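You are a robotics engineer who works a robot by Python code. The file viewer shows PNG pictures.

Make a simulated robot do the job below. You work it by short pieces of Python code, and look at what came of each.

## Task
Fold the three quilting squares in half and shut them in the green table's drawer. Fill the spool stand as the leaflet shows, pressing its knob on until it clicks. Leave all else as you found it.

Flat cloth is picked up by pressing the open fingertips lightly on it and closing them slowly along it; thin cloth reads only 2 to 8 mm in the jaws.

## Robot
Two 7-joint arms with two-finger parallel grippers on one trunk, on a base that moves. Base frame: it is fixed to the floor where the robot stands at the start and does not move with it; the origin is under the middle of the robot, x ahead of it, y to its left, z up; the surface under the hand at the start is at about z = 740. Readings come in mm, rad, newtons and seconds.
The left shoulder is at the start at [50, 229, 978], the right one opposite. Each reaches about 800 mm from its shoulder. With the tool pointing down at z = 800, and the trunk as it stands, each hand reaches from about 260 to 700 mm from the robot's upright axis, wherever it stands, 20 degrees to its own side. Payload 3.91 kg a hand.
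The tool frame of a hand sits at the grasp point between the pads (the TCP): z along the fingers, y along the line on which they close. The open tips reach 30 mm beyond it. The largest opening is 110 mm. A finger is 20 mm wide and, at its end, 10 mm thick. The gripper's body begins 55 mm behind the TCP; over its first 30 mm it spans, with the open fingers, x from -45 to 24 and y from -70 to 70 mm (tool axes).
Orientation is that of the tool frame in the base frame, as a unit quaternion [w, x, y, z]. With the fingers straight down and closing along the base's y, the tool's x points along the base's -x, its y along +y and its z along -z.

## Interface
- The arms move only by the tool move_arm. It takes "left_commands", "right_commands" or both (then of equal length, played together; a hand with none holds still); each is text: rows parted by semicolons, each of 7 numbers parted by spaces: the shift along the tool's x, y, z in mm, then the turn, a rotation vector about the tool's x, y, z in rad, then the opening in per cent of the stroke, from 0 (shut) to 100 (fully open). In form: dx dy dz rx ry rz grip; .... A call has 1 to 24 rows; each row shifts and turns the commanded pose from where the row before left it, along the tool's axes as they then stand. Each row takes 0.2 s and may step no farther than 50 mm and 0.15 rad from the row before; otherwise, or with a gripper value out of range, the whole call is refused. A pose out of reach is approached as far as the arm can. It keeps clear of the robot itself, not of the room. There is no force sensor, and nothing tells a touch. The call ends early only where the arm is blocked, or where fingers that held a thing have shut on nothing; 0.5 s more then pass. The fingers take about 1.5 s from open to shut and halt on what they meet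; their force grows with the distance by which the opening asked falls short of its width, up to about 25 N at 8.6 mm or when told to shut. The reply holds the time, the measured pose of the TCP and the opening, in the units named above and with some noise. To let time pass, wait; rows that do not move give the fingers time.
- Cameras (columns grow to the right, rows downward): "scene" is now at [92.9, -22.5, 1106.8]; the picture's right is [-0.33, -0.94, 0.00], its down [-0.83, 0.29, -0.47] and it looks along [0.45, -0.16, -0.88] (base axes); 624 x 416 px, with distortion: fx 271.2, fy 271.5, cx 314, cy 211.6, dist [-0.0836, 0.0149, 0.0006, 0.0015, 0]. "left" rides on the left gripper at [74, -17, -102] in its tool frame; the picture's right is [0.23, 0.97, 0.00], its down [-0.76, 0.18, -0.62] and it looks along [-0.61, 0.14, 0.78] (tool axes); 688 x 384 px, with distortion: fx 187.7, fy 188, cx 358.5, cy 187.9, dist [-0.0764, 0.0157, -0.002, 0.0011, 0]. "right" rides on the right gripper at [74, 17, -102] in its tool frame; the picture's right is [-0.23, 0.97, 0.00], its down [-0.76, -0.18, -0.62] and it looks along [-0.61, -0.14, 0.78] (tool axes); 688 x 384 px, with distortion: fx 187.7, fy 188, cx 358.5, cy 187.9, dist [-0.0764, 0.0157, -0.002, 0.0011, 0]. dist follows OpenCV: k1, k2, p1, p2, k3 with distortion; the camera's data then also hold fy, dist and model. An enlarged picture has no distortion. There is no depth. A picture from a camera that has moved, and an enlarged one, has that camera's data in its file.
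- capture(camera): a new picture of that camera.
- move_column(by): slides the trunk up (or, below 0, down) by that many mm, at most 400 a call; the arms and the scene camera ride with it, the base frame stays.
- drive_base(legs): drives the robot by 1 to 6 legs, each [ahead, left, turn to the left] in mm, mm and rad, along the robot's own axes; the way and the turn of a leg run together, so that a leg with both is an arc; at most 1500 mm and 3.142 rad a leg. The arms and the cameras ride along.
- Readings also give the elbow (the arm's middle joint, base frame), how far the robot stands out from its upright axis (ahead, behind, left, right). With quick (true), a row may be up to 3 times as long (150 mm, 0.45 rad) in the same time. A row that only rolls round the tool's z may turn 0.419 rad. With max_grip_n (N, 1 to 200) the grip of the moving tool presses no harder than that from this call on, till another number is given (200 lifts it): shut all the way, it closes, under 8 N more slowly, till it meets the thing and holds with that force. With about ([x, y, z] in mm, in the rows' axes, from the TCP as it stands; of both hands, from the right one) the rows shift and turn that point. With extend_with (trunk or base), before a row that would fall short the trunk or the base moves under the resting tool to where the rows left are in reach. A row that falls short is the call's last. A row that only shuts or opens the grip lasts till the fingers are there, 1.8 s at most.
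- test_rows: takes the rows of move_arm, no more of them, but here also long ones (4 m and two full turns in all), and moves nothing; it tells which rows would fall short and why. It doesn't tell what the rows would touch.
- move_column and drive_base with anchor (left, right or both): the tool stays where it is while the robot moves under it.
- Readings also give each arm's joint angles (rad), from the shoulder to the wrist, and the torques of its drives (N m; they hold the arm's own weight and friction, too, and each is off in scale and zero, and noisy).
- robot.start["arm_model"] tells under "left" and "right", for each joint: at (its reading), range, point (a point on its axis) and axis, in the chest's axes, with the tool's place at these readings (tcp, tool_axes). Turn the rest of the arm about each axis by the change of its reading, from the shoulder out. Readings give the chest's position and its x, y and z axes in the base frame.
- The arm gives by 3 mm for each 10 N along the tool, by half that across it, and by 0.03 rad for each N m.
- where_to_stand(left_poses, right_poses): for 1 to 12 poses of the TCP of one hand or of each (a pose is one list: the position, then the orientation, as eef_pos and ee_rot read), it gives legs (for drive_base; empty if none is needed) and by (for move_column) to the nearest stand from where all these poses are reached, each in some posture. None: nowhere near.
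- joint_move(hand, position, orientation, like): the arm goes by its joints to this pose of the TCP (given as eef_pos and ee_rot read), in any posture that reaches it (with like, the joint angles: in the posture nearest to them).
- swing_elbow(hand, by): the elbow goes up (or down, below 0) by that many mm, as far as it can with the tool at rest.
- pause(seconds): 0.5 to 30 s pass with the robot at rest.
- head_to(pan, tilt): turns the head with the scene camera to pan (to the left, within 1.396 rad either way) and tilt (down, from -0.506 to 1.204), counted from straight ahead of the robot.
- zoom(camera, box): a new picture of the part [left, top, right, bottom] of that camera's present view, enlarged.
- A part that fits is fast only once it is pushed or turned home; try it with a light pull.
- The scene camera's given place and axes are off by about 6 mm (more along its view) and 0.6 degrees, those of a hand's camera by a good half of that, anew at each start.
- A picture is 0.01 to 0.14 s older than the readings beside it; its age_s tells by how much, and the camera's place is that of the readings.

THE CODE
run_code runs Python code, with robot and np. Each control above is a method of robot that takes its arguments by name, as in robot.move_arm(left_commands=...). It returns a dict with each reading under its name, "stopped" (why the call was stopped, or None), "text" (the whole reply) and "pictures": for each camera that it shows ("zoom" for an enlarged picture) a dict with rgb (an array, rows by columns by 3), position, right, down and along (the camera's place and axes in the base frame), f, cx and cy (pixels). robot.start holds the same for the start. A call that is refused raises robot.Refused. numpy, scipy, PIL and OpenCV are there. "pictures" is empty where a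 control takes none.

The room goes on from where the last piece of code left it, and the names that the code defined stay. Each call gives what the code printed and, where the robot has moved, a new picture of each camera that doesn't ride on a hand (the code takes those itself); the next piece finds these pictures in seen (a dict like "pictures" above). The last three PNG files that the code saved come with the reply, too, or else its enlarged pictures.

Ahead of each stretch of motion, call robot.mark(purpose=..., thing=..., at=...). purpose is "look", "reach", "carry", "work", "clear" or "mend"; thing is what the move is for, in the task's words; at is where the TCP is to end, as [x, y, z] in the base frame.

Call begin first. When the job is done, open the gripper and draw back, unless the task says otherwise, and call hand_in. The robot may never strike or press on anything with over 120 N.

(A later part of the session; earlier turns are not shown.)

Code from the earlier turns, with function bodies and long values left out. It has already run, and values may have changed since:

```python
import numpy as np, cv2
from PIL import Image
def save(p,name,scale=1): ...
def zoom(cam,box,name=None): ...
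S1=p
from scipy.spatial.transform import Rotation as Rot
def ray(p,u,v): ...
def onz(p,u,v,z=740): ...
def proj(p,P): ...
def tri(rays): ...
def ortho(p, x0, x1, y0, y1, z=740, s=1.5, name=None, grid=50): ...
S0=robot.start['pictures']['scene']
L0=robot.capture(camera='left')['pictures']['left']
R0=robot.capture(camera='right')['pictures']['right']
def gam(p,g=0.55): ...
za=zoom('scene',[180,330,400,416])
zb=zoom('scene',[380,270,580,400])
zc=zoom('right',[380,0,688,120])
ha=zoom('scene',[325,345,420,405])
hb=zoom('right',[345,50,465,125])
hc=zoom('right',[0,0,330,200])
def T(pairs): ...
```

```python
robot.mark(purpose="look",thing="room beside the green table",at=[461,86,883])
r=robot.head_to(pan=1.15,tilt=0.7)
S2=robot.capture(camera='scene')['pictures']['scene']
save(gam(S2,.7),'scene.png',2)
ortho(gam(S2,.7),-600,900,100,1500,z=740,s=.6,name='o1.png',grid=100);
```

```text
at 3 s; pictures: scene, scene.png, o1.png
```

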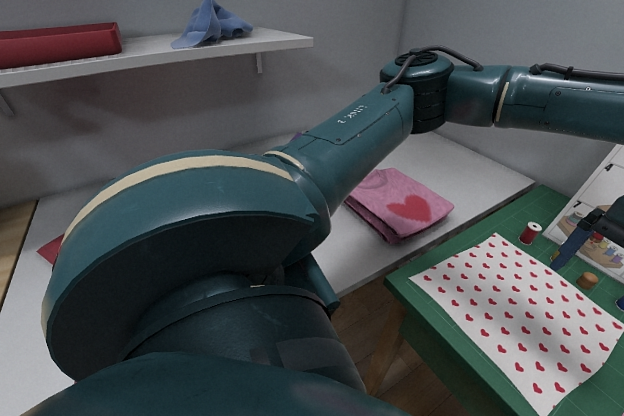

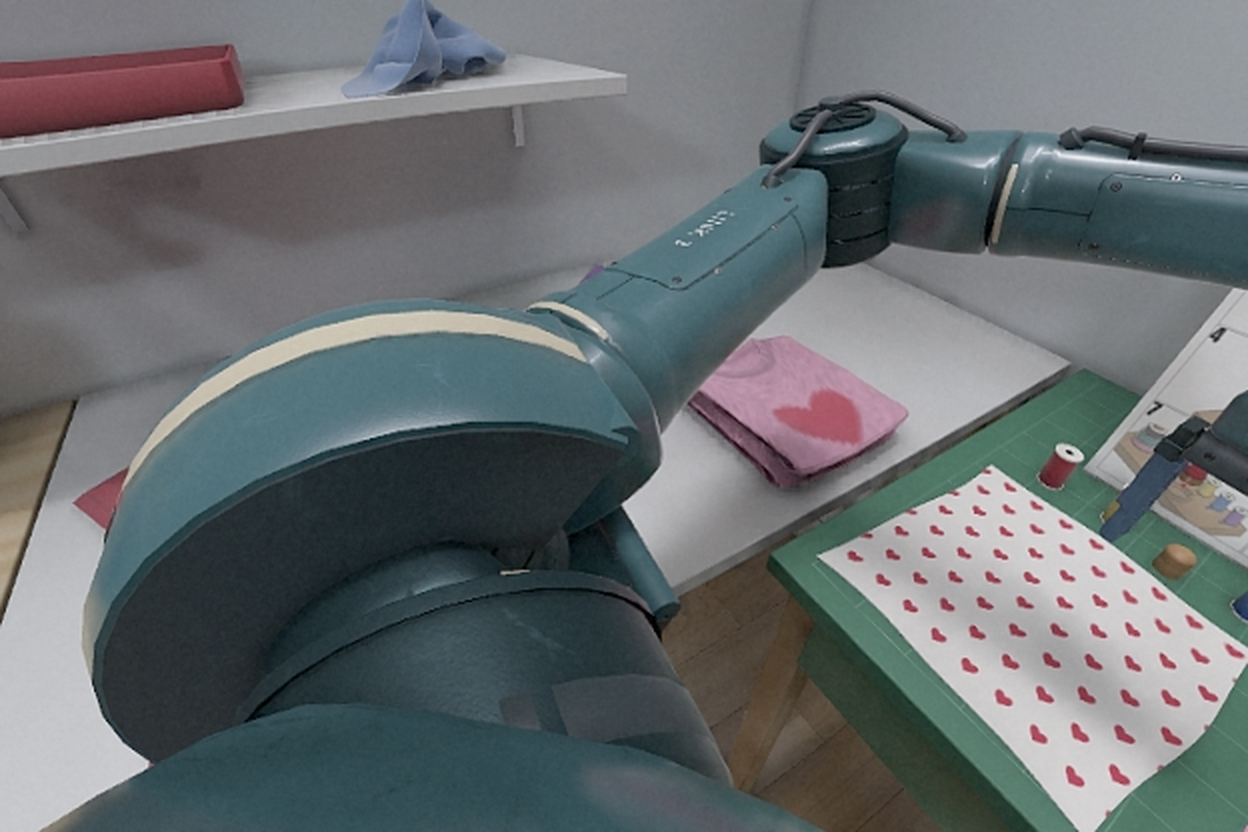

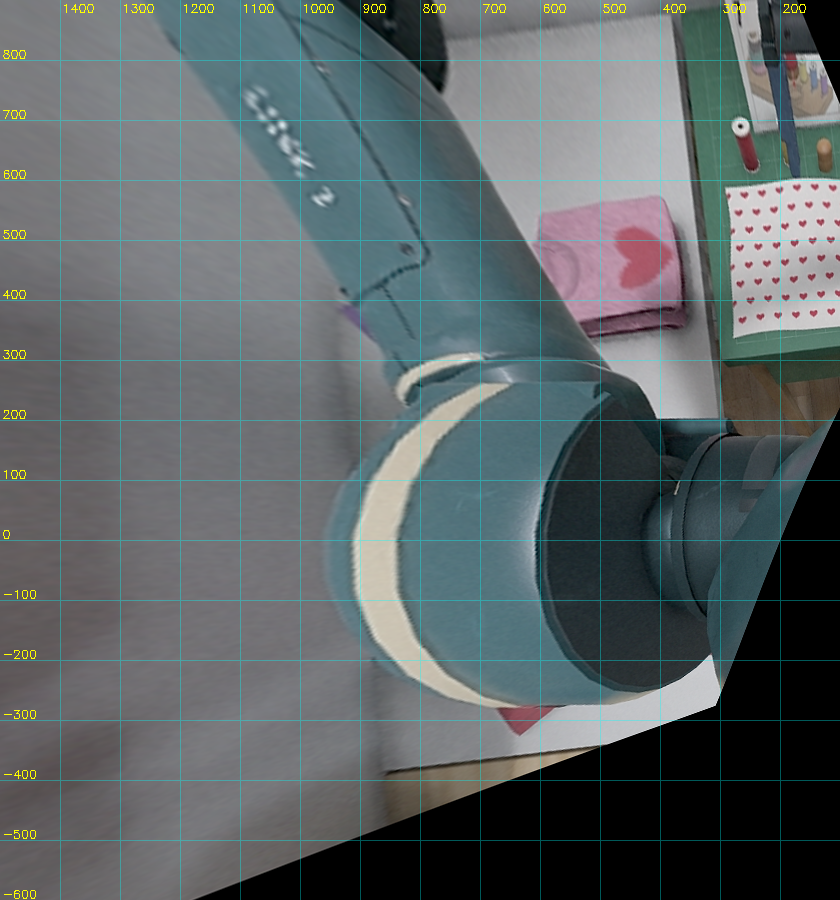

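```python
from scipy.spatial.transform import Slerp
from scipy.optimize import least_squares
ST={}
def upd(r):
    for k,v in r.items():
        if k not in('pictures','text','stopped'): ST[k]=v
    return r
upd(robot.start); upd(r)
def q2R(q): return Rot.from_quat([q[1],q[2],q[3],q[0]]).as_matrix()
def R2q(R): q=Rot.from_matrix(R).as_quat(); return [float(q[3]),float(q[0]),float(q[1]),float(q[2])]
def pose(h): return np.array(ST[h+'_eef_pos'],float),q2R(ST[h+'_ee_rot'])
TH=0.111; TC=np.array([357.,-147.,0]); U=np.array([np.cos(TH),np.sin(TH),0]); V=np.array([-np.sin(TH),np.cos(TH),0]); Z=np.array([0,0,1.])
def tw(u,v,z): return TC+U*u+V*v+Z*z
def wt(P): P=np.array(P,float)-TC; return np.array([P@U,P@V,P[2]])
def Rz(a): return Rot.from_rotvec([0,0,a]).as_matrix()
RD=np.array([[-1,0,0],[0,1,0],[0,0,-1.]])
def ori(yaw=0,tilt=0,tdir=0):
    """fingers down, tool x toward the robot at yaw 0 (table frame); tilt: fingertips lean toward table direction tdir"""
    a=TH+tdir; ax=np.array([np.sin(a),-np.cos(a),0])
    return Rot.from_rotvec(ax*tilt).as_matrix()@Rz(TH+yaw)@RD
def dense(p0,R0,g0,wps,step=40,rstep=0.13):
    """wps: (p,R,g[,n]); straight pieces"""
    out=[];p,R,g=p0,R0,g0
    for w in wps:
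        p1=np.array(w[0],float) if w[0] is not None else p; R1=w[1] if w[1] is not None else R; g1=w[2] if w[2] is not None else g
        rv=Rot.from_matrix(R.T@R1).as_rotvec()
        n=max(1,int(np.ceil(max(np.linalg.norm(p1-p)/step,np.linalg.norm(rv)/rstep)-1e-6)))
        if len(w)>3: n=w[3]
        for i in range(1,n+1):
            t=i/n; out.append((p+(p1-p)*t,R@Rot.from_rotvec(rv*t).as_matrix(),g+(g1-g)*t))
        p,R,g=p1,R1,g1
    return out
def torows(p0,R0,seq):
    rows=[];p,R=p0,R0
    for p1,R1,g in seq:
        d=R.T@(p1-p); rv=Rot.from_matrix(R.T@R1).as_rotvec()
        rows.append(' '.join(['%.2f'%x for x in d]+['%.4f'%x for x in rv]+['%.1f'%g])); p,R=p1,R1
    return ';'.join(rows)
GR={'left':100.,'right':100.}
def brief(r):
    s='t=%.1f stopped=%s base=%s chest z=%.0f\n'%(r['time'],r['stopped'],r['robot x, y, heading'],r['chest position'][2])
    for h in ['left','right']:
        s+=' %s tcp %s uvz %s open %.1f q %s\n'%(h,r[h+'_eef_pos'],wt(r[h+'_eef_pos']).round(1),r[h+'_opening'],np.round(r[h+'_joint angles'],2))
    print(s,end='')
def play(left=None,right=None,quiet=False,**kw):
    a={}
    for h,seq in(('left',left),('right',right)):
        if seq is not None:
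            a[h+'_commands']=torows(*pose(h),seq)
    r=upd(robot.move_arm(**a,**kw))
    for h,seq in(('left',left),('right',right)):
        if seq is not None: GR[h]=seq[-1][2]
    if not quiet: brief(r)
    if r['stopped']: print(r['text'])
    return r
def path(h,wps,**k): return dense(*pose(h),GR[h],wps,**k)
def test(left=None,right=None,base=None):
    """base=(x,y,heading): test as if the robot stood there, hands as now relative to it"""
    a={}
    for h,wps in(('left',left),('right',right)):
        if wps is None: continue
        seq=[]
        for w in wps:
            p,R=np.array(w[0],float),w[1]
            if base is not None:
                b=ST['robot x, y, heading']; M=Rz(b[2]-base[2])
                p=M@(p-np.array([base[0],base[1],0]))+np.array([b[0],b[1],0]); R=M@R
            seq.append((p,R,GR[h]))
        a[h+'_commands']=torows(*pose(h),seq)
    r=robot.test_rows(**a); print(r['text']); return r
def B(u,v,a=0): p=tw(u,v,0); return (p[0],p[1],TH+a)
def goto(b):
    c=ST['robot x, y, heading']; d=Rz(-c[2])@np.array([b[0]-c[0],b[1]-c[1],0]); return [float(d[0]),float(d[1]),float(b[2]-c[2])]
print(wt([0,0,0]),wt([340,-157,655]),wt([375,-154,650]))
for yaw in [0,0.3]:
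  for ur,vr in [(-600,150),(-560,170)]:
    Rh=ori(-np.pi/2+yaw,1.1,yaw)
    print(yaw,ur,vr)
    test(right=[(tw(-110,-8,720),Rh),(tw(-18,-8,660),Rh),(tw(-218,-8,660),Rh),(tw(-318,-8,660),Rh),(tw(-370,-8,700),Rh)],base=B(ur,vr))
```

```text
[-338.51944503  185.64101201    0.        ] [-18.003101    -8.05533079 655.        ] [ 17.1138194   -8.95082039 650.        ]
0 -600 150
right hand would fall short: row 1, 2, 3, 4, 5 (row 1: joint 5 at its end (1 is at the shoulder); short by 41.0 mm and 0.349 rad; no clear posture reaches the last pose from here; it does with the base -100.0 mm ahead and 0.0 to the left; with extend_with the robot looks for a place from which the rows are in reach)
0 -560 170
right hand would fall short: row 1, 2, 3, 4, 5 (row 1: joint 5 at its end (1 is at the shoulder); short by 39.0 mm and 0.401 rad; no clear posture reaches the last pose from here; it does with the base 0.0 mm ahead and 100.0 to the left and the trunk moved by 150.0; with extend_with the robot looks for a place from which the rows are in reach)
0.3 -600 150
right hand would fall short: row 1, 2, 3, 4, 5 (row 1: joint 5 at its end (1 is at the shoulder); short by 10.0 mm and 0.087 rad; no clear posture reaches the last pose from here; it does with the base -100.0 mm ahead and 0.0 to the left; with extend_with the robot looks for a place from which the rows are in reach)
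0.3 -560 170
right hand would fall short: row 4, 5 (row 4: the arm would meet the robot's body; short by 8.0 mm and 0.0 rad; no clear posture reaches the last pose from here; it does with the base 71.0 mm ahead and 71.0 to the left and the trunk moved by 150.0; with extend_with the robot looks for a place from which the rows are in reach)
at 3 s; pictures: scene
```

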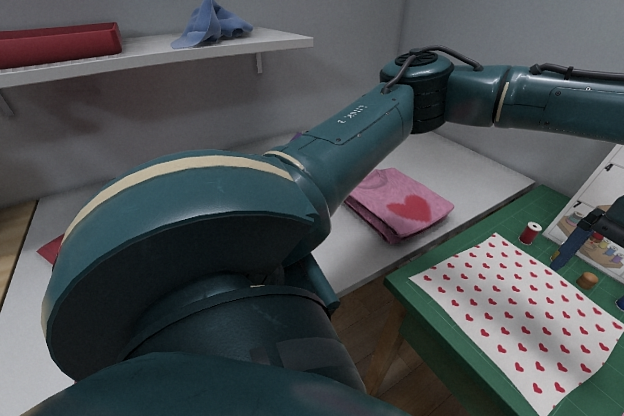

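```python
AM=robot.start['arm_model']
def fk(h,q,pts=False):
    m=AM[h]; R=np.eye(3); t=np.zeros(3); P=[]
    for i in range(7):
        a=np.array(m['axis'][i]); a=a/np.linalg.norm(a); c=np.array(m['point'][i])
        P.append(R@c+t)
        Ri=Rot.from_rotvec(a*(q[i]-m['at'][i])).as_matrix()
        t=t+R@(c-Ri@c); R=R@Ri
    p=R@np.array(m['tcp'])+t; Rt=R@np.array(m['tool_axes']).T
    return (p,Rt,P) if pts else (p,Rt)
def ik(h,p,R,q0,w=3.0):
    lo,hi=np.array(AM[h]['range']).T
    q0=np.clip(q0,lo+1e-3,hi-1e-3)
    def f(q):
        a,b=fk(h,q); return np.r_[a-p,300*Rot.from_matrix(b.T@R).as_rotvec(),w*(q-q0)]
    s=least_squares(f,q0,bounds=(lo,hi),max_nfev=60); e=f(s.x)
    return s.x,np.linalg.norm(e[:3]),np.linalg.norm(e[3:6])/300
def sim(h,wps,base,cz=978,q0=None,start=None,verbose=True):
    q=np.array(ST[h+'_joint angles']) if q0 is None else np.array(q0)
    M=Rz(-base[2]); o=np.array([base[0],base[1],cz])
    p,R=fk(h,q)
    for w in wps:
        p1=M@(np.array(w[0])-o); R1=M@w[1]
        for pp,RR,_ in dense(p,R,0,[(p1,R1,0)],step=80,rstep=.3):
            q,e,er=ik(h,pp,RR,q)
        p,R=p1,R1
        P=fk(h,q,True)[2]
        if verbose: print(h,p1.round(),'q',q.round(2),'err %.1f %.2f'%(e,er),'elbow',P[3].round(),'wrist',P[5].round())
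    return q
print(fk('right',ST['right_joint angles']))
for h,vr,sg in[('right',170,1),('left',-170,-1),('left',0,-1)]:
  for xs in [-1,1]:
    for yaw in [0,0.4*sg]:
        Rh=ori(xs*np.pi/2+yaw,1.1,yaw); print(h,vr,'xs',xs,'yaw',yaw)
        sim(h,[(tw(-18,-8,660),Rh),(tw(-318,-8,660),Rh)],B(-600,vr))
```

```text
(array([ 355.41658245, -225.53262766, -114.78701024]), array([[-9.99900425e-01,  7.76143109e-03,  7.33189030e-03],
       [ 7.76315618e-03,  9.99993682e-01,  2.77580323e-05],
       [-7.33033517e-03,  1.28082952e-04, -1.00000676e+00]]))
right 170 xs -1 yaw 0
right [ 582. -178. -318.] q [ 1.73  0.3  -2.57  1.67 -2.86  1.    0.79] err 17.0 0.11 elbow [ 348. -309.   32.] wrist [ 426. -150. -211.]
right [ 282. -178. -318.] q [ 1.5   0.14 -2.57  2.46 -2.86  2.01  1.12] err 45.5 0.15 elbow [ 356. -261.  -39.] wrist [ 141. -121. -195.]
right 170 xs -1 yaw 0.4
right [ 582. -178. -318.] q [ 0.57  0.74 -0.92  1.66 -2.86  0.49 -0.88] err 0.1 0.00 elbow [ 189. -425. -196.] wrist [ 426. -244. -232.]
right [ 282. -178. -318.] q [-0.86  0.38 -0.09  2.45 -2.86  0.44 -1.69] err 0.0 0.00 elbow [-156. -343. -202.] wrist [ 126. -244. -232.]
right 170 xs 1 yaw 0
right [ 582. -178. -318.] q [ 1.73  0.3  -2.57  1.67 -2.86  1.   -2.35] err 17.0 0.11 elbow [ 348. -309.   32.] wrist [ 426. -150. -211.]
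right [ 282. -178. -318.] q [ 1.5   0.14 -2.57  2.46 -2.86  2.01 -2.03] err 45.4 0.15 elbow [ 357. -261.  -39.] wrist [ 141. -121. -195.]
right 170 xs 1 yaw 0.4
right [ 582. -178. -318.] q [ 1.64  0.66 -2.25  1.63 -2.86  0.46 -3.  ] err 31.3 0.22 elbow [ 305. -406.    5.] wrist [ 461. -221. -175.]
right [ 282. -178. -318.] q [ 1.63  0.85 -2.26  2.51 -2.86  1.18 -3.  ] err 90.9 0.40 elbow [ 266. -452.    0.] wrist [ 233. -180. -125.]
left -170 xs -1 yaw 0
left [ 582.  162. -318.] q [ 1.53  0.5  -2.31  1.69  0.02 -1.04  0.63] err 0.0 0.00 elbow [329. 364. -25.] wrist [ 413.  162. -232.]
left [ 282.  162. -318.] q [ 1.15  0.55 -2.51  2.43 -0.44 -2.01  0.65] err 0.0 0.00 elbow [ 291.  380. -126.] wrist [ 113.  162. -232.]
left -170 xs -1 yaw -0.4
left [ 582.  162. -318.] q [ 1.37  0.74 -2.07  1.66 -0.32 -0.55  0.41] err 0.0 0.00 elbow [283. 426. -56.] wrist [ 426.  228. -232.]
left [ 282.  162. -318.] q [ 1.    1.06 -2.32  2.45 -0.86 -1.25  0.29] err 0.0 0.00 elbow [ 181.  493. -100.] wrist [ 126.  228. -232.]
left -170 xs 1 yaw 0
left [ 582.  162. -318.] q [ 0.79  0.65 -1.29  1.69 -0.15 -1.    3.  ] err 0.0 0.00 elbow [ 238.  401. -177.] wrist [ 413.  162. -232.]
left [ 282.  162. -318.] q [-0.13  0.85 -1.16  2.43 -0.9  -1.34  3.  ] err 0.0 0.00 elbow [  29.  450. -217.] wrist [ 113.  162. -232.]
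left -170 xs 1 yaw -0.4
left [ 582.  162. -318.] q [ 0.66  0.74 -1.07  1.66  0.17 -0.51  2.45] err 0.0 0.00 elbow [ 205.  426. -183.] wrist [ 426.  228. -232.]
left [ 282.  162. -318.] q [-0.26  1.1  -0.94  2.45 -0.8  -0.82  2.98] err 0.0 0.00 elbow [  22.  498. -152.] wrist [ 126.  228. -232.]
left 0 xs -1 yaw 0
left [ 582.   -8. -318.] q [ 1.53 -0.03 -2.34  1.41  0.36 -1.14  0.67] err 0.0 0.00 elbow [359. 204. -26.] wrist [ 413.   -8. -232.]
left [ 282.   -8. -318.] q [ 1.43 -0.38 -2.44  2.1   0.56 -2.01  1.2 ] err 0.0 0.00 elbow [328. 102. -54.] wrist [ 113.   -8. -232.]
left 0 xs -1 yaw -0.4
left [ 582.   -8. -318.] q [ 1.48  0.21 -2.25  1.5  -0.03 -0.81  0.53] err 0.0 0.00 elbow [354. 277. -39.] wrist [ 426.   58. -232.]
left [ 282.   -8. -318.] q [ 1.2   0.1  -2.37  2.26 -0.23 -1.83  0.52] err 0.0 0.00 elbow [ 334.  246. -124.] wrist [ 126.   58. -232.]
left 0 xs 1 yaw 0
left [ 582.   -8. -318.] q [ 0.84  0.17 -1.35  1.41 -0.23 -1.19  3.  ] err 0.0 0.00 elbow [ 283.  262. -203.] wrist [ 413.   -8. -232.]
left [ 282.   -8. -318.] q [ 0.37  0.24 -1.66  2.1  -0.78 -1.84  3.  ] err 0.0 0.00 elbow [ 159.  284. -286.] wrist [ 113.   -8. -232.]
left 0 xs 1 yaw -0.4
left [ 582.   -8. -318.] q [ 0.83  0.34 -1.31  1.5  -0.07 -0.77  2.72] err 0.0 0.00 elbow [ 274.  315. -198.] wrist [ 426.   58. -232.]
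left [ 282.   -8. -318.] q [ 0.32  0.49 -1.58  2.25 -0.71 -1.37  2.82] err 0.0 0.00 elbow [ 140.  356. -269.] wrist [ 126.   58. -232.]
at 3 s; pictures: none, as the robot has not moved
```

```python
def Rzx(z,x):
    z=np.array(z,float);z/=np.linalg.norm(z);x=np.array(x,float);x=x-z*(x@z);x/=np.linalg.norm(x);return np.stack([x,np.cross(z,x),z],1)
Rp=Rzx([0,-1,-.3],[1,0,0])
Rm=ori(-np.pi/2-.4,1.1,-.4)
for z in [700,620]:
    test(left=[([380,150,z+100],Rm),([350,0,z],Rp)]+[([x,0,z],Rp) for x in range(280,40,-20)])
for ur,vr in [(-480,-300),(-500,-300)]:
  for yaw in [-0.2,-0.4]:
    Rh=ori(-np.pi/2+yaw,1.1,yaw); print(ur,vr,yaw)
    test(left=[(tw(-110,20,720),Rh),(tw(-18,-8,660),Rh),(tw(-118,-8,660),Rh),(tw(-218,-8,660),Rh),(tw(-268,-8,660),Rh),(tw(-318,-8,660),Rh),(tw(-360,5,690),Rh),(tw(-330,5,800),Rh)],base=B(ur,vr))
```

```text
left hand would fall short: row 1, 2, 9, 10, 11, 12, 13, 14 (row 1: joint 4 at its end (1 is at the shoulder); short by 34.0 mm and 0.506 rad; no clear posture reaches the last pose from here; it does with the base -141.0 mm ahead and 141.0 to the left; with extend_with the robot looks for a place from which the rows are in reach)
left hand would fall short: row 6, 7, 8, 9, 10, 11, 12, 13, 14 (row 6: the arm would meet the robot's body; short by 9.0 mm and 0.0 rad; no clear posture reaches the last pose from here; it does with the base -200.0 mm ahead and 0.0 to the left; with extend_with the robot looks for a place from which the rows are in reach)
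-480 -300 -0.2
left hand would fall short: row 1, 8 (row 1: joint 4 at its end (1 is at the shoulder); short by 92.0 mm and 0.628 rad; the last pose is in reach with the trunk moved by 100.0 mm; with extend_with the robot looks for a place from which the rows are in reach)
-480 -300 -0.4
left hand would fall short: row 1, 8 (row 1: joint 4 at its end (1 is at the shoulder); short by 93.0 mm and 0.681 rad; the last pose is in reach with the trunk moved by 100.0 mm; with extend_with the robot looks for a place from which the rows are in reach)
-500 -300 -0.2
left hand would fall short: row 8 (row 8: joint 4 at its end (1 is at the shoulder); short by 97.0 mm and 0.0 rad; the last pose is in reach with the trunk moved by 150.0 mm; with extend_with the robot looks for a place from which the rows are in reach)
-500 -300 -0.4
left hand would fall short: row 8 (row 8: joint 4 at its end (1 is at the shoulder); short by 80.0 mm and 0.0 rad; the last pose is in reach with the trunk moved by 100.0 mm; with extend_with the robot looks for a place from which the rows are in reach)
at 3 s; pictures: scene
```

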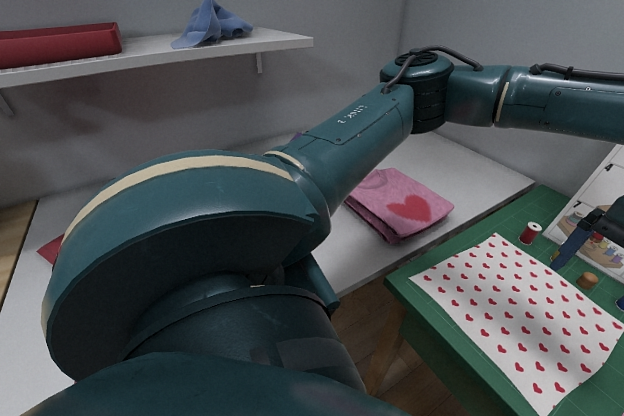

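```python
robot.mark(purpose="look",thing="free floor on the right",at=[355,-225,863])
r=upd(robot.head_to(pan=-1.39,tilt=0.45))
S3=robot.capture(camera='scene')['pictures']['scene']
save(gam(S3,.7),'scene.png',2)
ortho(gam(S3,.7),-1200,900,-2000,-300,z=740,s=.4,name='o1.png',grid=200);
```

```text
at 6 s; pictures: scene, scene.png, o1.png
```

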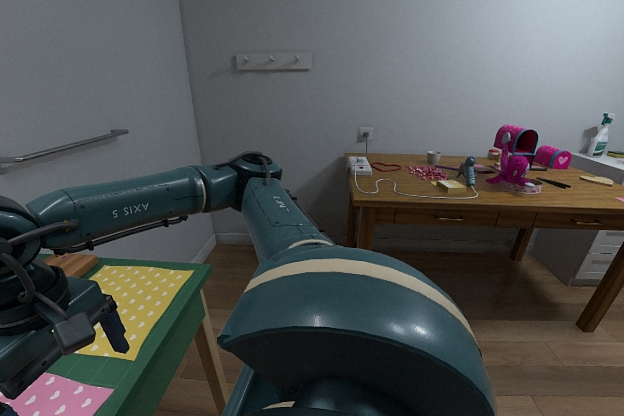

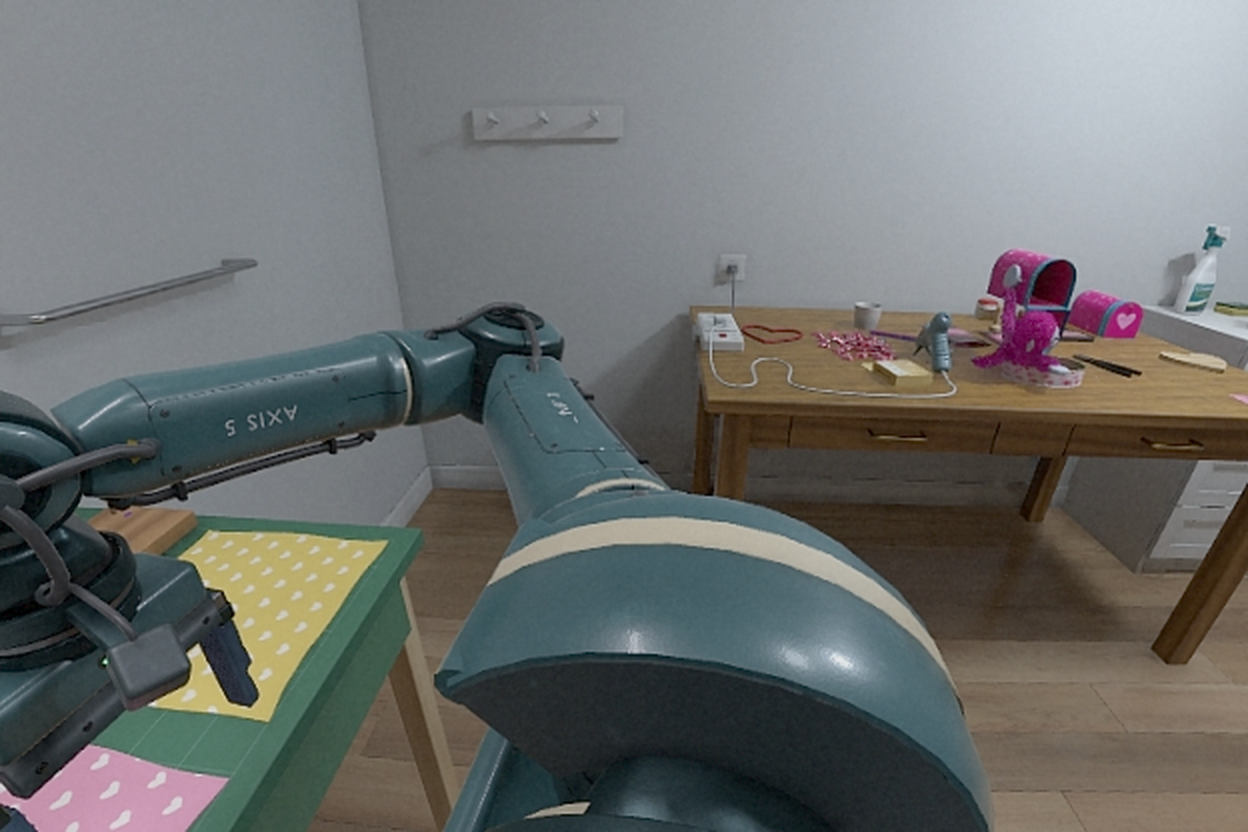

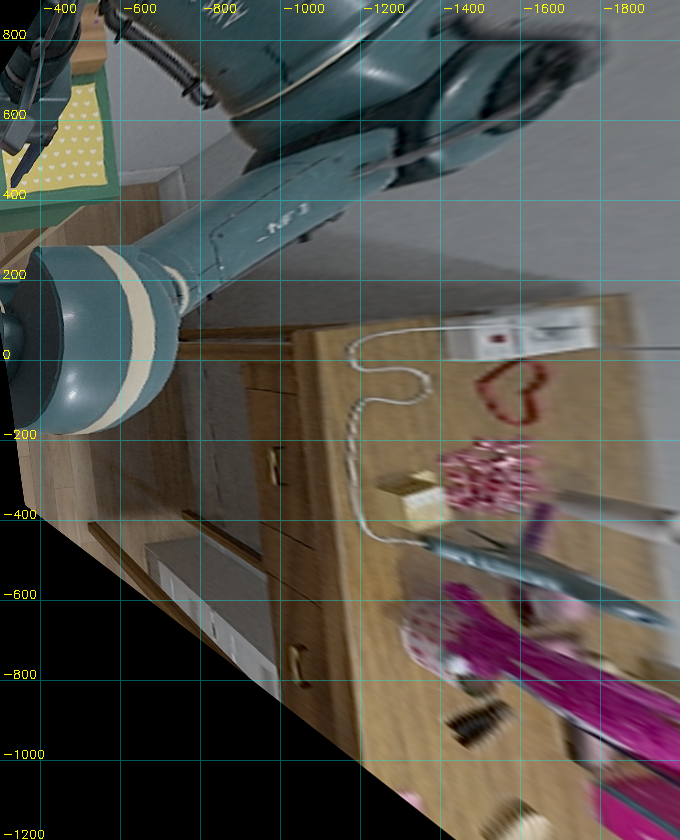

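```python
robot.mark(purpose="reach",thing="green table's drawer",at=[340,-157,660])
upd(robot.head_to(pan=0.12,tilt=0.65))
leg=goto(B(-505,-280)); print(leg)
r=upd(robot.drive_base(legs=[leg])); brief(r); print(r['stands out'])
S4=robot.capture(camera='scene')['pictures']['scene']
save(S4,'scene.png',2)
L1=robot.capture(camera='left')['pictures']['left']; save(L1,'left.png',2)
R1=robot.capture(camera='right')['pictures']['right']; save(R1,'right.png',2)
```

```text
[-115.95558290945819, -479.6010765414212, 0.11]
t=12.5 stopped=None base=[-89.0, -483.4, 0.104] chest z=978
 left tcp [358.7, -348.6, 883.3] uvz [ -20.6 -200.5  883.3] open 110.0 q [ 1.77  0.47 -1.54  1.64  1.76 -1.69  1.18]
 right tcp [287.1, -669.8, 863.2] uvz [-127.4 -511.8  863.2] open 110.0 q [ 1.75  1.06 -1.5   2.2  -1.37  1.7  -1.98]
[510.0, 300.0, 410.0, 550.0]
at 13 s; pictures: scene, scene.png, left.png, right.png
```

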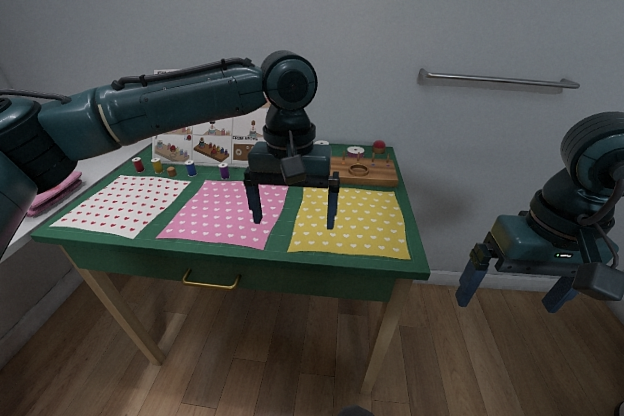

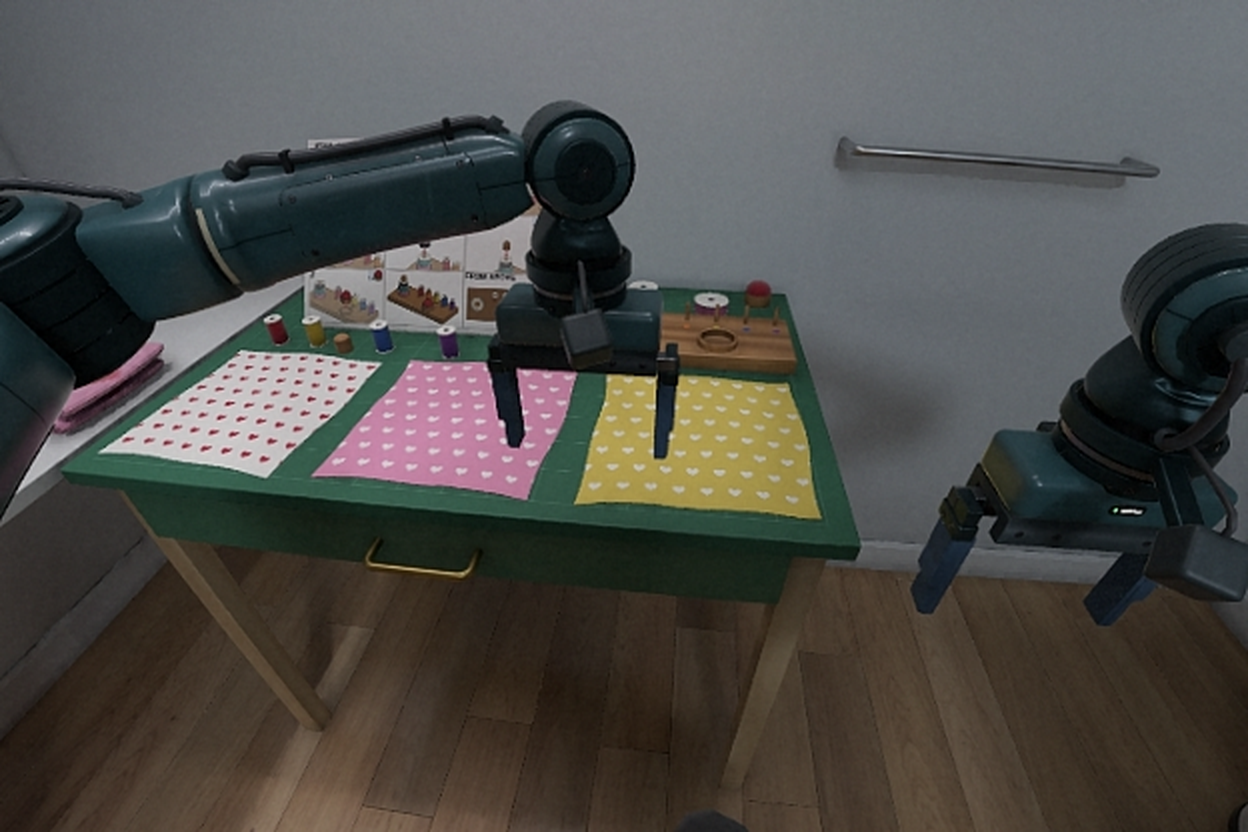

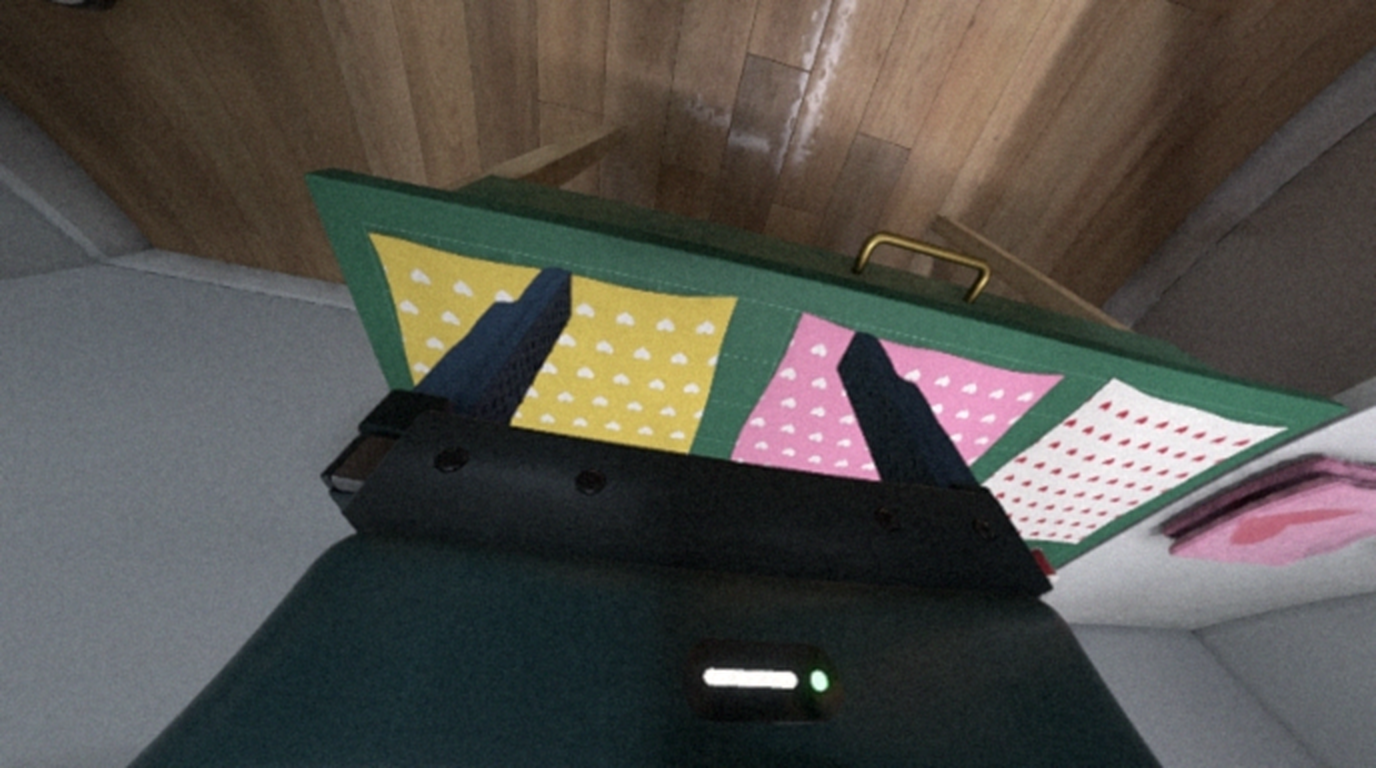

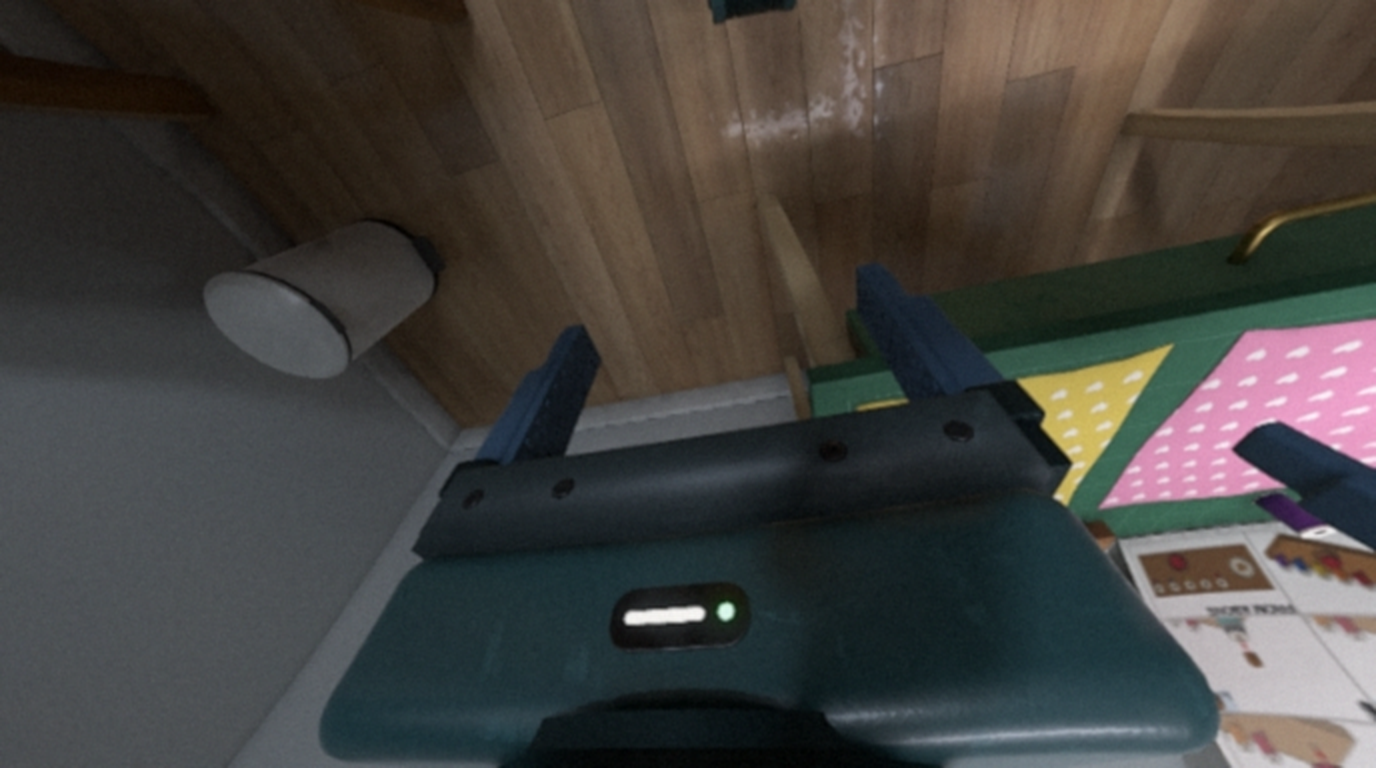

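```python
def ot(p,u0,u1,v0,v1,z=740,s=1.5,name=None,grid=50):
    q=dict(p); M=Rz(-TH)
    q['position']=M@(np.array(p['position'])-TC)
    for k in('right','down','along'): q[k]=M@np.array(p[k])
    return ortho(q,u0,u1,v0,v1,z,s,name,grid)
ot(S4,-100,620,-500,500,s=1.3,name='o1.png'); ot(S1,-100,620,-500,500,s=1.3,name='o2.png')
hs=zoom('scene',[170,255,260,310]); hl=zoom('left',[410,100,510,165])
im=np.zeros((414,624+688,3),np.uint8); im[:,:624]=gam(hs,.7)['rgb']; im[:hl['rgb'].shape[0],624:624+hl['rgb'].shape[1]]=gam(hl,.7)['rgb']; Image.fromarray(im).save('z1.png')
```

```text
at 13 s; pictures: o1.png, o2.png, z1.png
```

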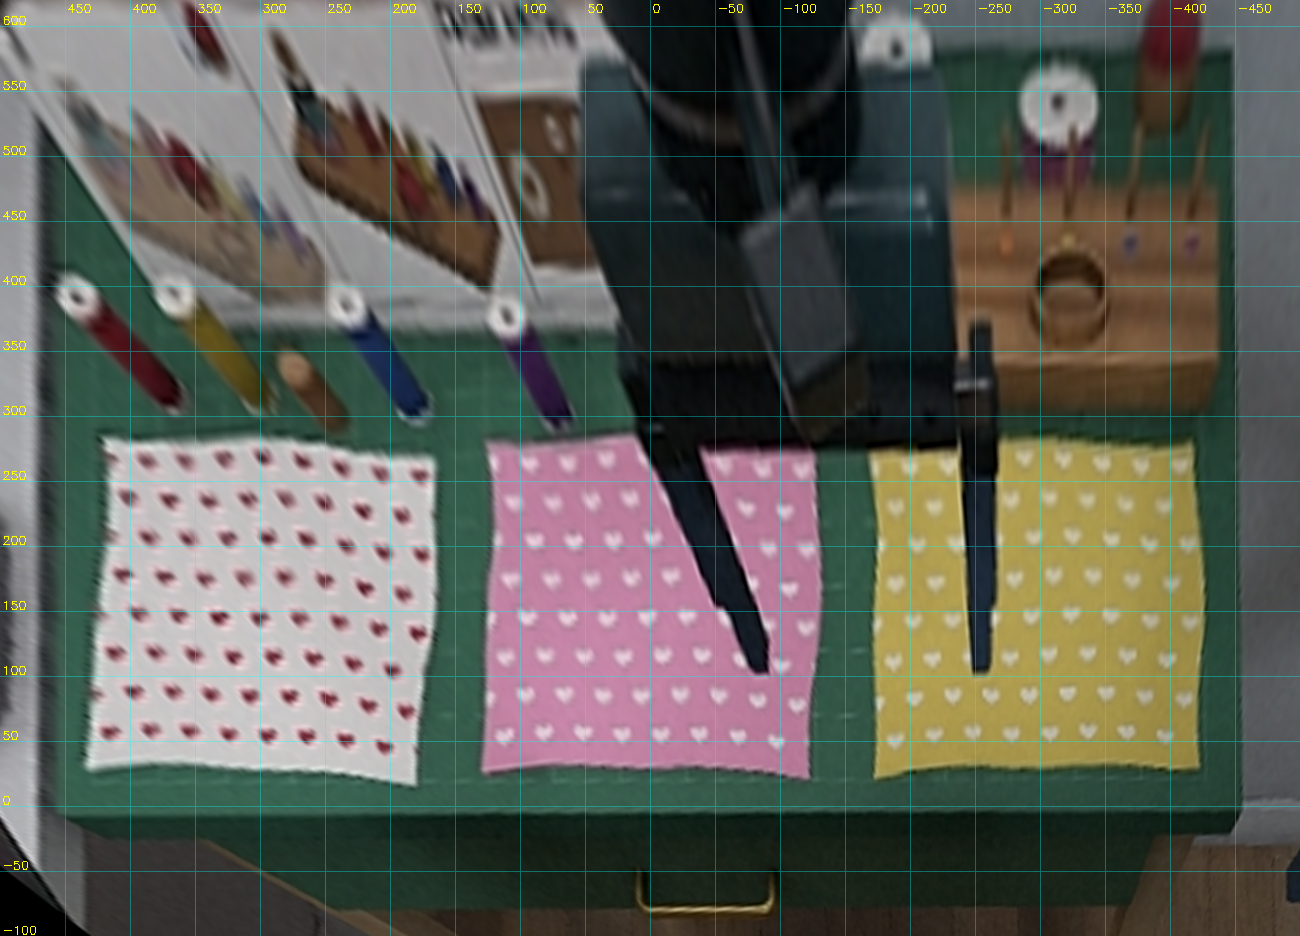

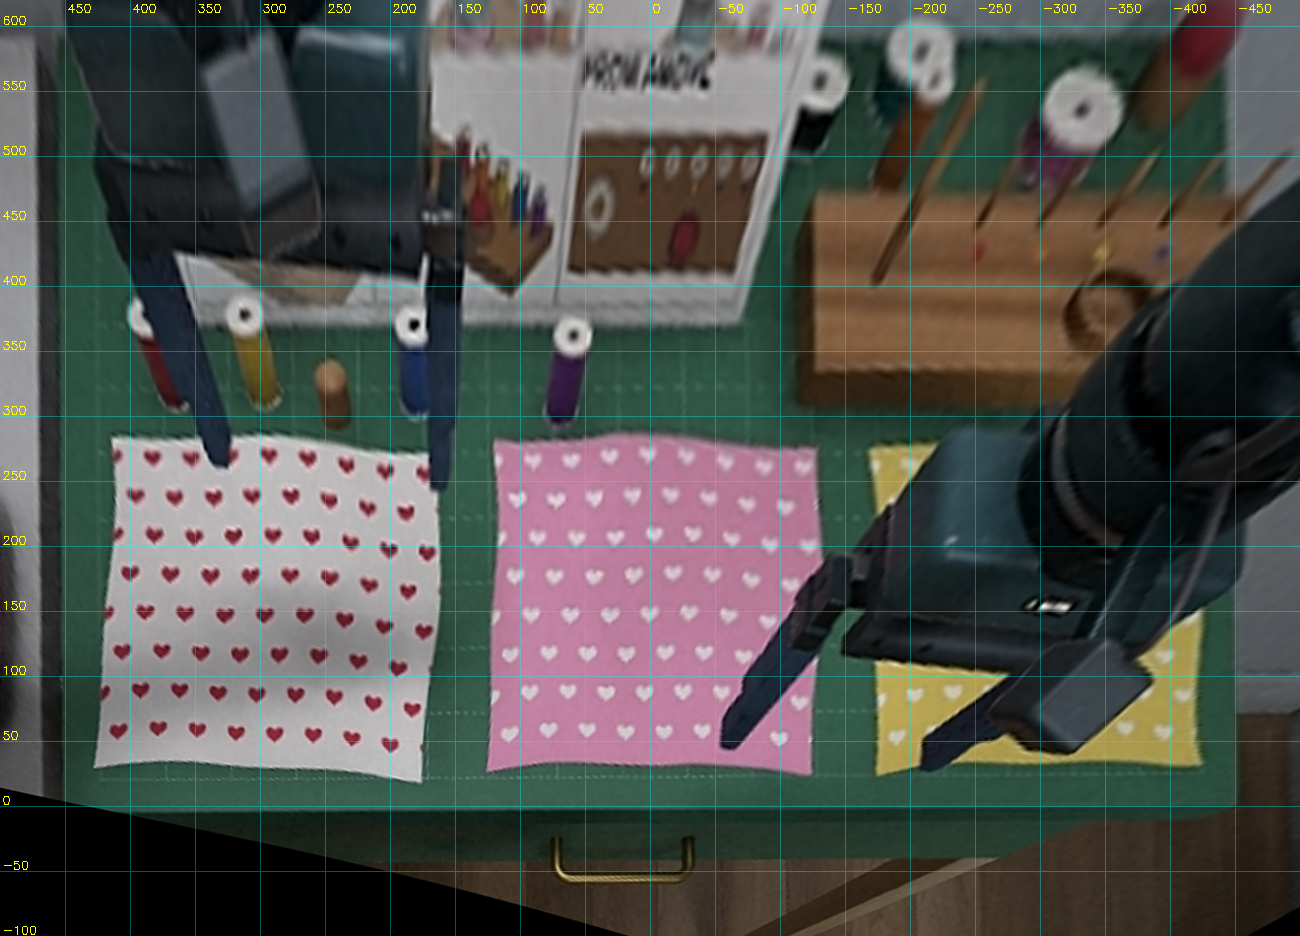

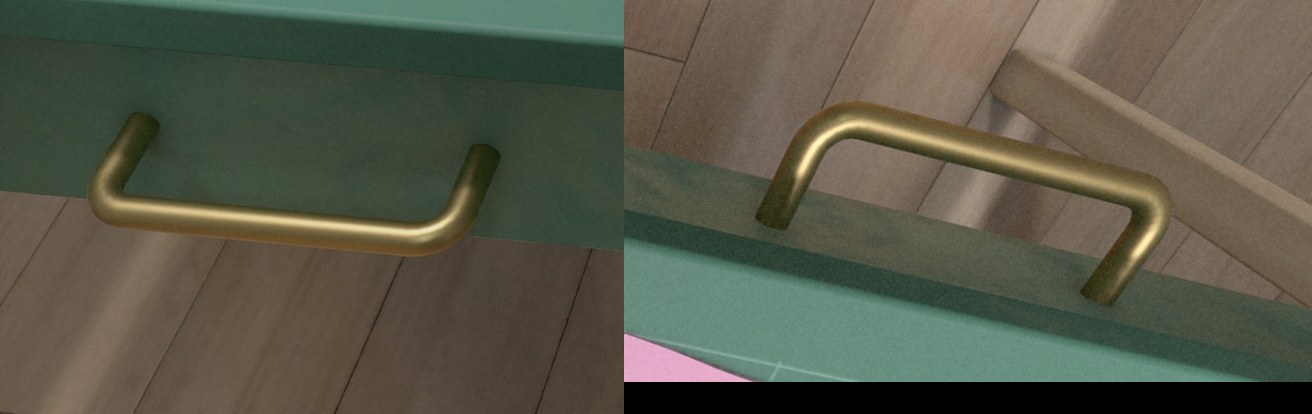

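```python
def TT(pairs):
    P,e=T(pairs); return wt(P).round(1),e
print('rootL',TT([(ha,121,290,1.5),(hb,794,310,1.5),(hs,145,122,1),(hl,1098-624,295,1)]))
print('rootR',TT([(ha,696,122,1.5),(hb,237,508,1.5),(hs,485,153,1),(hl,772-624,218,1)]))
print('cornerL',TT([(ha,205,470,1.5),(hb,772,138,1.5),(hs,110,203,1),(hl,1150-624,200,1)]))
print('cornerR',TT([(ha,770,310,1.5),(hb,212,340,1.5),(hs,442,233,1),(hl,832-624,124,1)]))
print('front bottom right', TT([(S4,778,603,2),(L1,494,177,2),(R1,847,312,2)]))
print('table corner R', TT([(S4,860,546,2),(L1,308,176,2),(R1,811,383,2),(S1,1135,575,2)]))
print('yellow NL', TT([(S4,575,503,2),(L1,738,297,2),(R1,1174,345,2),(S1,911,621,2)]))
print(wt(ST['chest position']))
Rh=ori(-np.pi/2-.35,1.1,-.35)
test(left=[(tw(-90,-100,860),ori(-np.pi/2*.8,.15,0)),(tw(-80,22,690),Rh),(tw(-18,0,660),Rh),(tw(-118,0,660),Rh),(tw(-218,0,660),Rh),(tw(-268,0,660),Rh),(tw(-298,0,660),Rh),(tw(-340,15,680),Rh),(tw(-330,15,740),ori(-np.pi/2,.7,-.35)),(tw(-200,-50,830),ori(-np.pi/2,.2,0))]);
```

```text
rootL (array([  8.8,  54.7, 666.2]), array([1.5, 8.2, 4.2, 3.1]))
rootR (array([  8.8, -65. , 666.7]), array([1.7, 6.4, 3.4, 1.8]))
cornerL (array([-23.2,  51.2, 664.6]), array([0.7, 7.4, 4.2, 3.1]))
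cornerR (array([-23.7, -60.4, 664.5]), array([2.2, 5.1, 2.1, 2.1]))
front bottom right (array([  18.1, -402.8,  611.3]), array([2.4, 3.2, 5.4]))
table corner R (array([   4.6, -462.8,  731.2]), array([3.3, 2.2, 2.8, 1. ]))
yellow NL (array([  25.5, -176.5,  738.5]), array([3.4, 3.9, 7.4, 3.2]))
[-482.05408325 -285.15671274  977.9       ]
left hand would fall short: row 9, 10 (row 9: joint 4 at its end (1 is at the shoulder); short by 46.0 mm and 0.401 rad; the last pose is in reach with the trunk moved by -100.0 mm; with extend_with the robot looks for a place from which the rows are in reach)
at 13 s; pictures: scene
```

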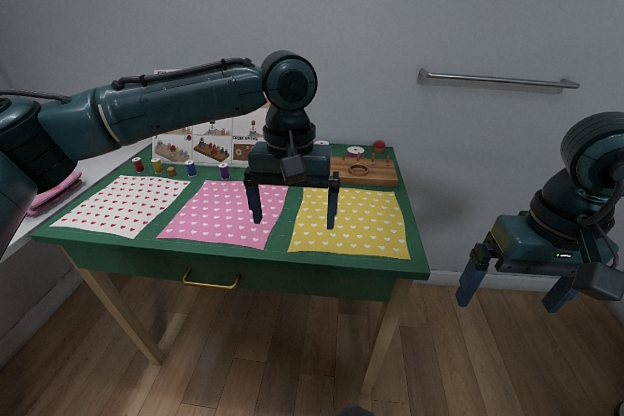

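```python
robot.mark(purpose="reach",thing="drawer handle",at=tw(-26,0,664).tolist())
seq=path('left',[(tw(-75,-90,840),ori(-np.pi/2*.85,.12,0),70)],rstep=.145)
print(len(seq)); play(left=seq)
L2=robot.capture(camera='left')['pictures']['left']; save(gam(L2,.7),'left.png',2)
```

```text
10
t=15.0 stopped=None base=[-89.0, -483.2, 0.104] chest z=977
 left tcp [292.3, -244.4, 839.7] uvz [-75.1 -89.6 839.7] open 76.8 q [ 1.67  0.93 -1.52  2.1   1.58 -1.61 -0.17]
 right tcp [287.2, -669.6, 863.2] uvz [-127.3 -511.7  863.2] open 110.0 q [ 1.75  1.06 -1.5   2.2  -1.37  1.7  -1.98]
at 15 s; pictures: scene, left.png
```

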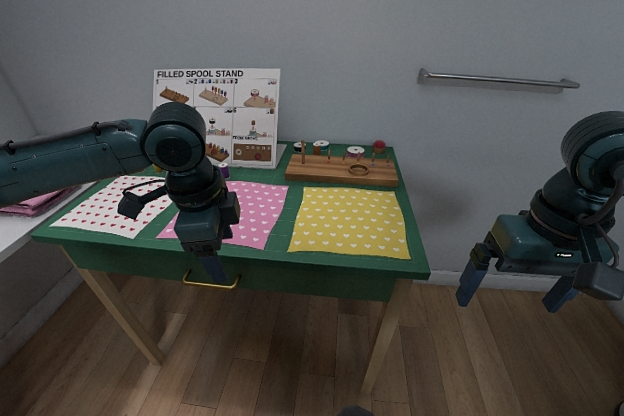

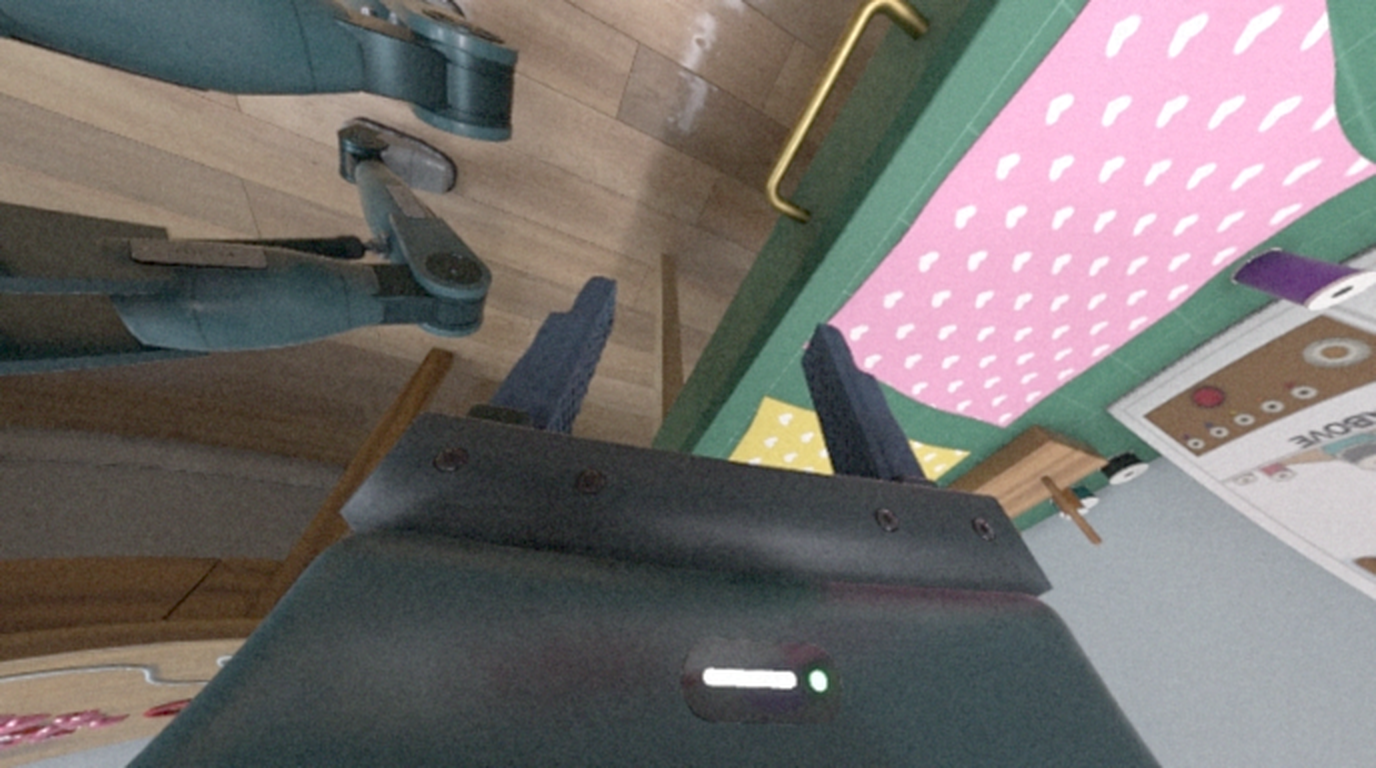

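```python
def torob(P):
    b=ST['robot x, y, heading']; return Rz(-b[2])@(np.array(P)-np.array([b[0],b[1],0]))
def onplane_rob(p,u,v,y):
    o,d=ray(p,u,v); o2=torob(o); d2=Rz(-ST['robot x, y, heading'][2])@d
    return (o2+d2*(y-o2[1])/d2[1]).round()
print(torob(L2['position']).round())
for y in [-80,-120,-160]:
    print(y,[onplane_rob(L2,u/2,v/2,y) for u,v in[(450,270),(490,285),(420,320),(300,335),(200,350),(100,365),(0,372),(455,175)]])
for y in [80,120,160]:
    print(y,[onplane_rob(L2,u/2,v/2,y) for u,v in[(470,30),(515,95),(400,95),(300,92),(200,92),(100,62),(0,35)]])
print(torob(onz(L2,455/2,175/2,20)))
zz=zoom('left',[0,0,280,200]); save(gam(zz,.6),'z1.png',1.6)
zl=zoom('scene',[145,62,290,170]); save(zl,'z2.png',1.8)
```

```text
[358. 266. 937.]
-80 [array([174., -80., 424.]), array([229., -80., 429.]), array([187., -80., 544.]), array([110., -80., 615.]), array([ 68., -80., 660.]), array([ 42., -80., 692.]), array([ 22., -80., 709.]), array([ 55., -80., 102.])]
-120 [array([ 153., -120.,  365.]), array([ 214., -120.,  371.]), array([ 168., -120.,  498.]), array([  81., -120.,  577.]), array([  35., -120.,  627.]), array([   5., -120.,  663.]), array([ -17., -120.,  682.]), array([  20., -120.,    6.])]
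-160 [array([ 131., -160.,  306.]), array([ 199., -160.,  312.]), array([ 148., -160.,  453.]), array([  53., -160.,  540.]), array([   1., -160.,  595.]), array([ -31., -160.,  635.]), array([ -56., -160.,  656.]), array([ -15., -160.,  -91.])]
80 [array([-178.,   80., -559.]), array([112.,  80.,  -6.]), array([ 56.,  80., 305.]), array([ 29.,  80., 437.]), array([ 23.,  80., 529.]), array([ -5.,  80., 550.]), array([-18.,  80., 571.])]
120 [array([ -62.,  120., -237.]), array([165., 120., 197.]), array([121., 120., 441.]), array([100., 120., 545.]), array([ 95., 120., 617.]), array([ 73., 120., 633.]), array([ 63., 120., 650.])]
160 [array([ 53., 160.,  85.]), array([218., 160., 400.]), array([186., 160., 577.]), array([171., 160., 652.]), array([167., 160., 705.]), array([151., 160., 716.]), array([144., 160., 729.])]
[  25.35473454 -114.14746891   20.        ]
at 15 s; pictures: z1.png, z2.png
```

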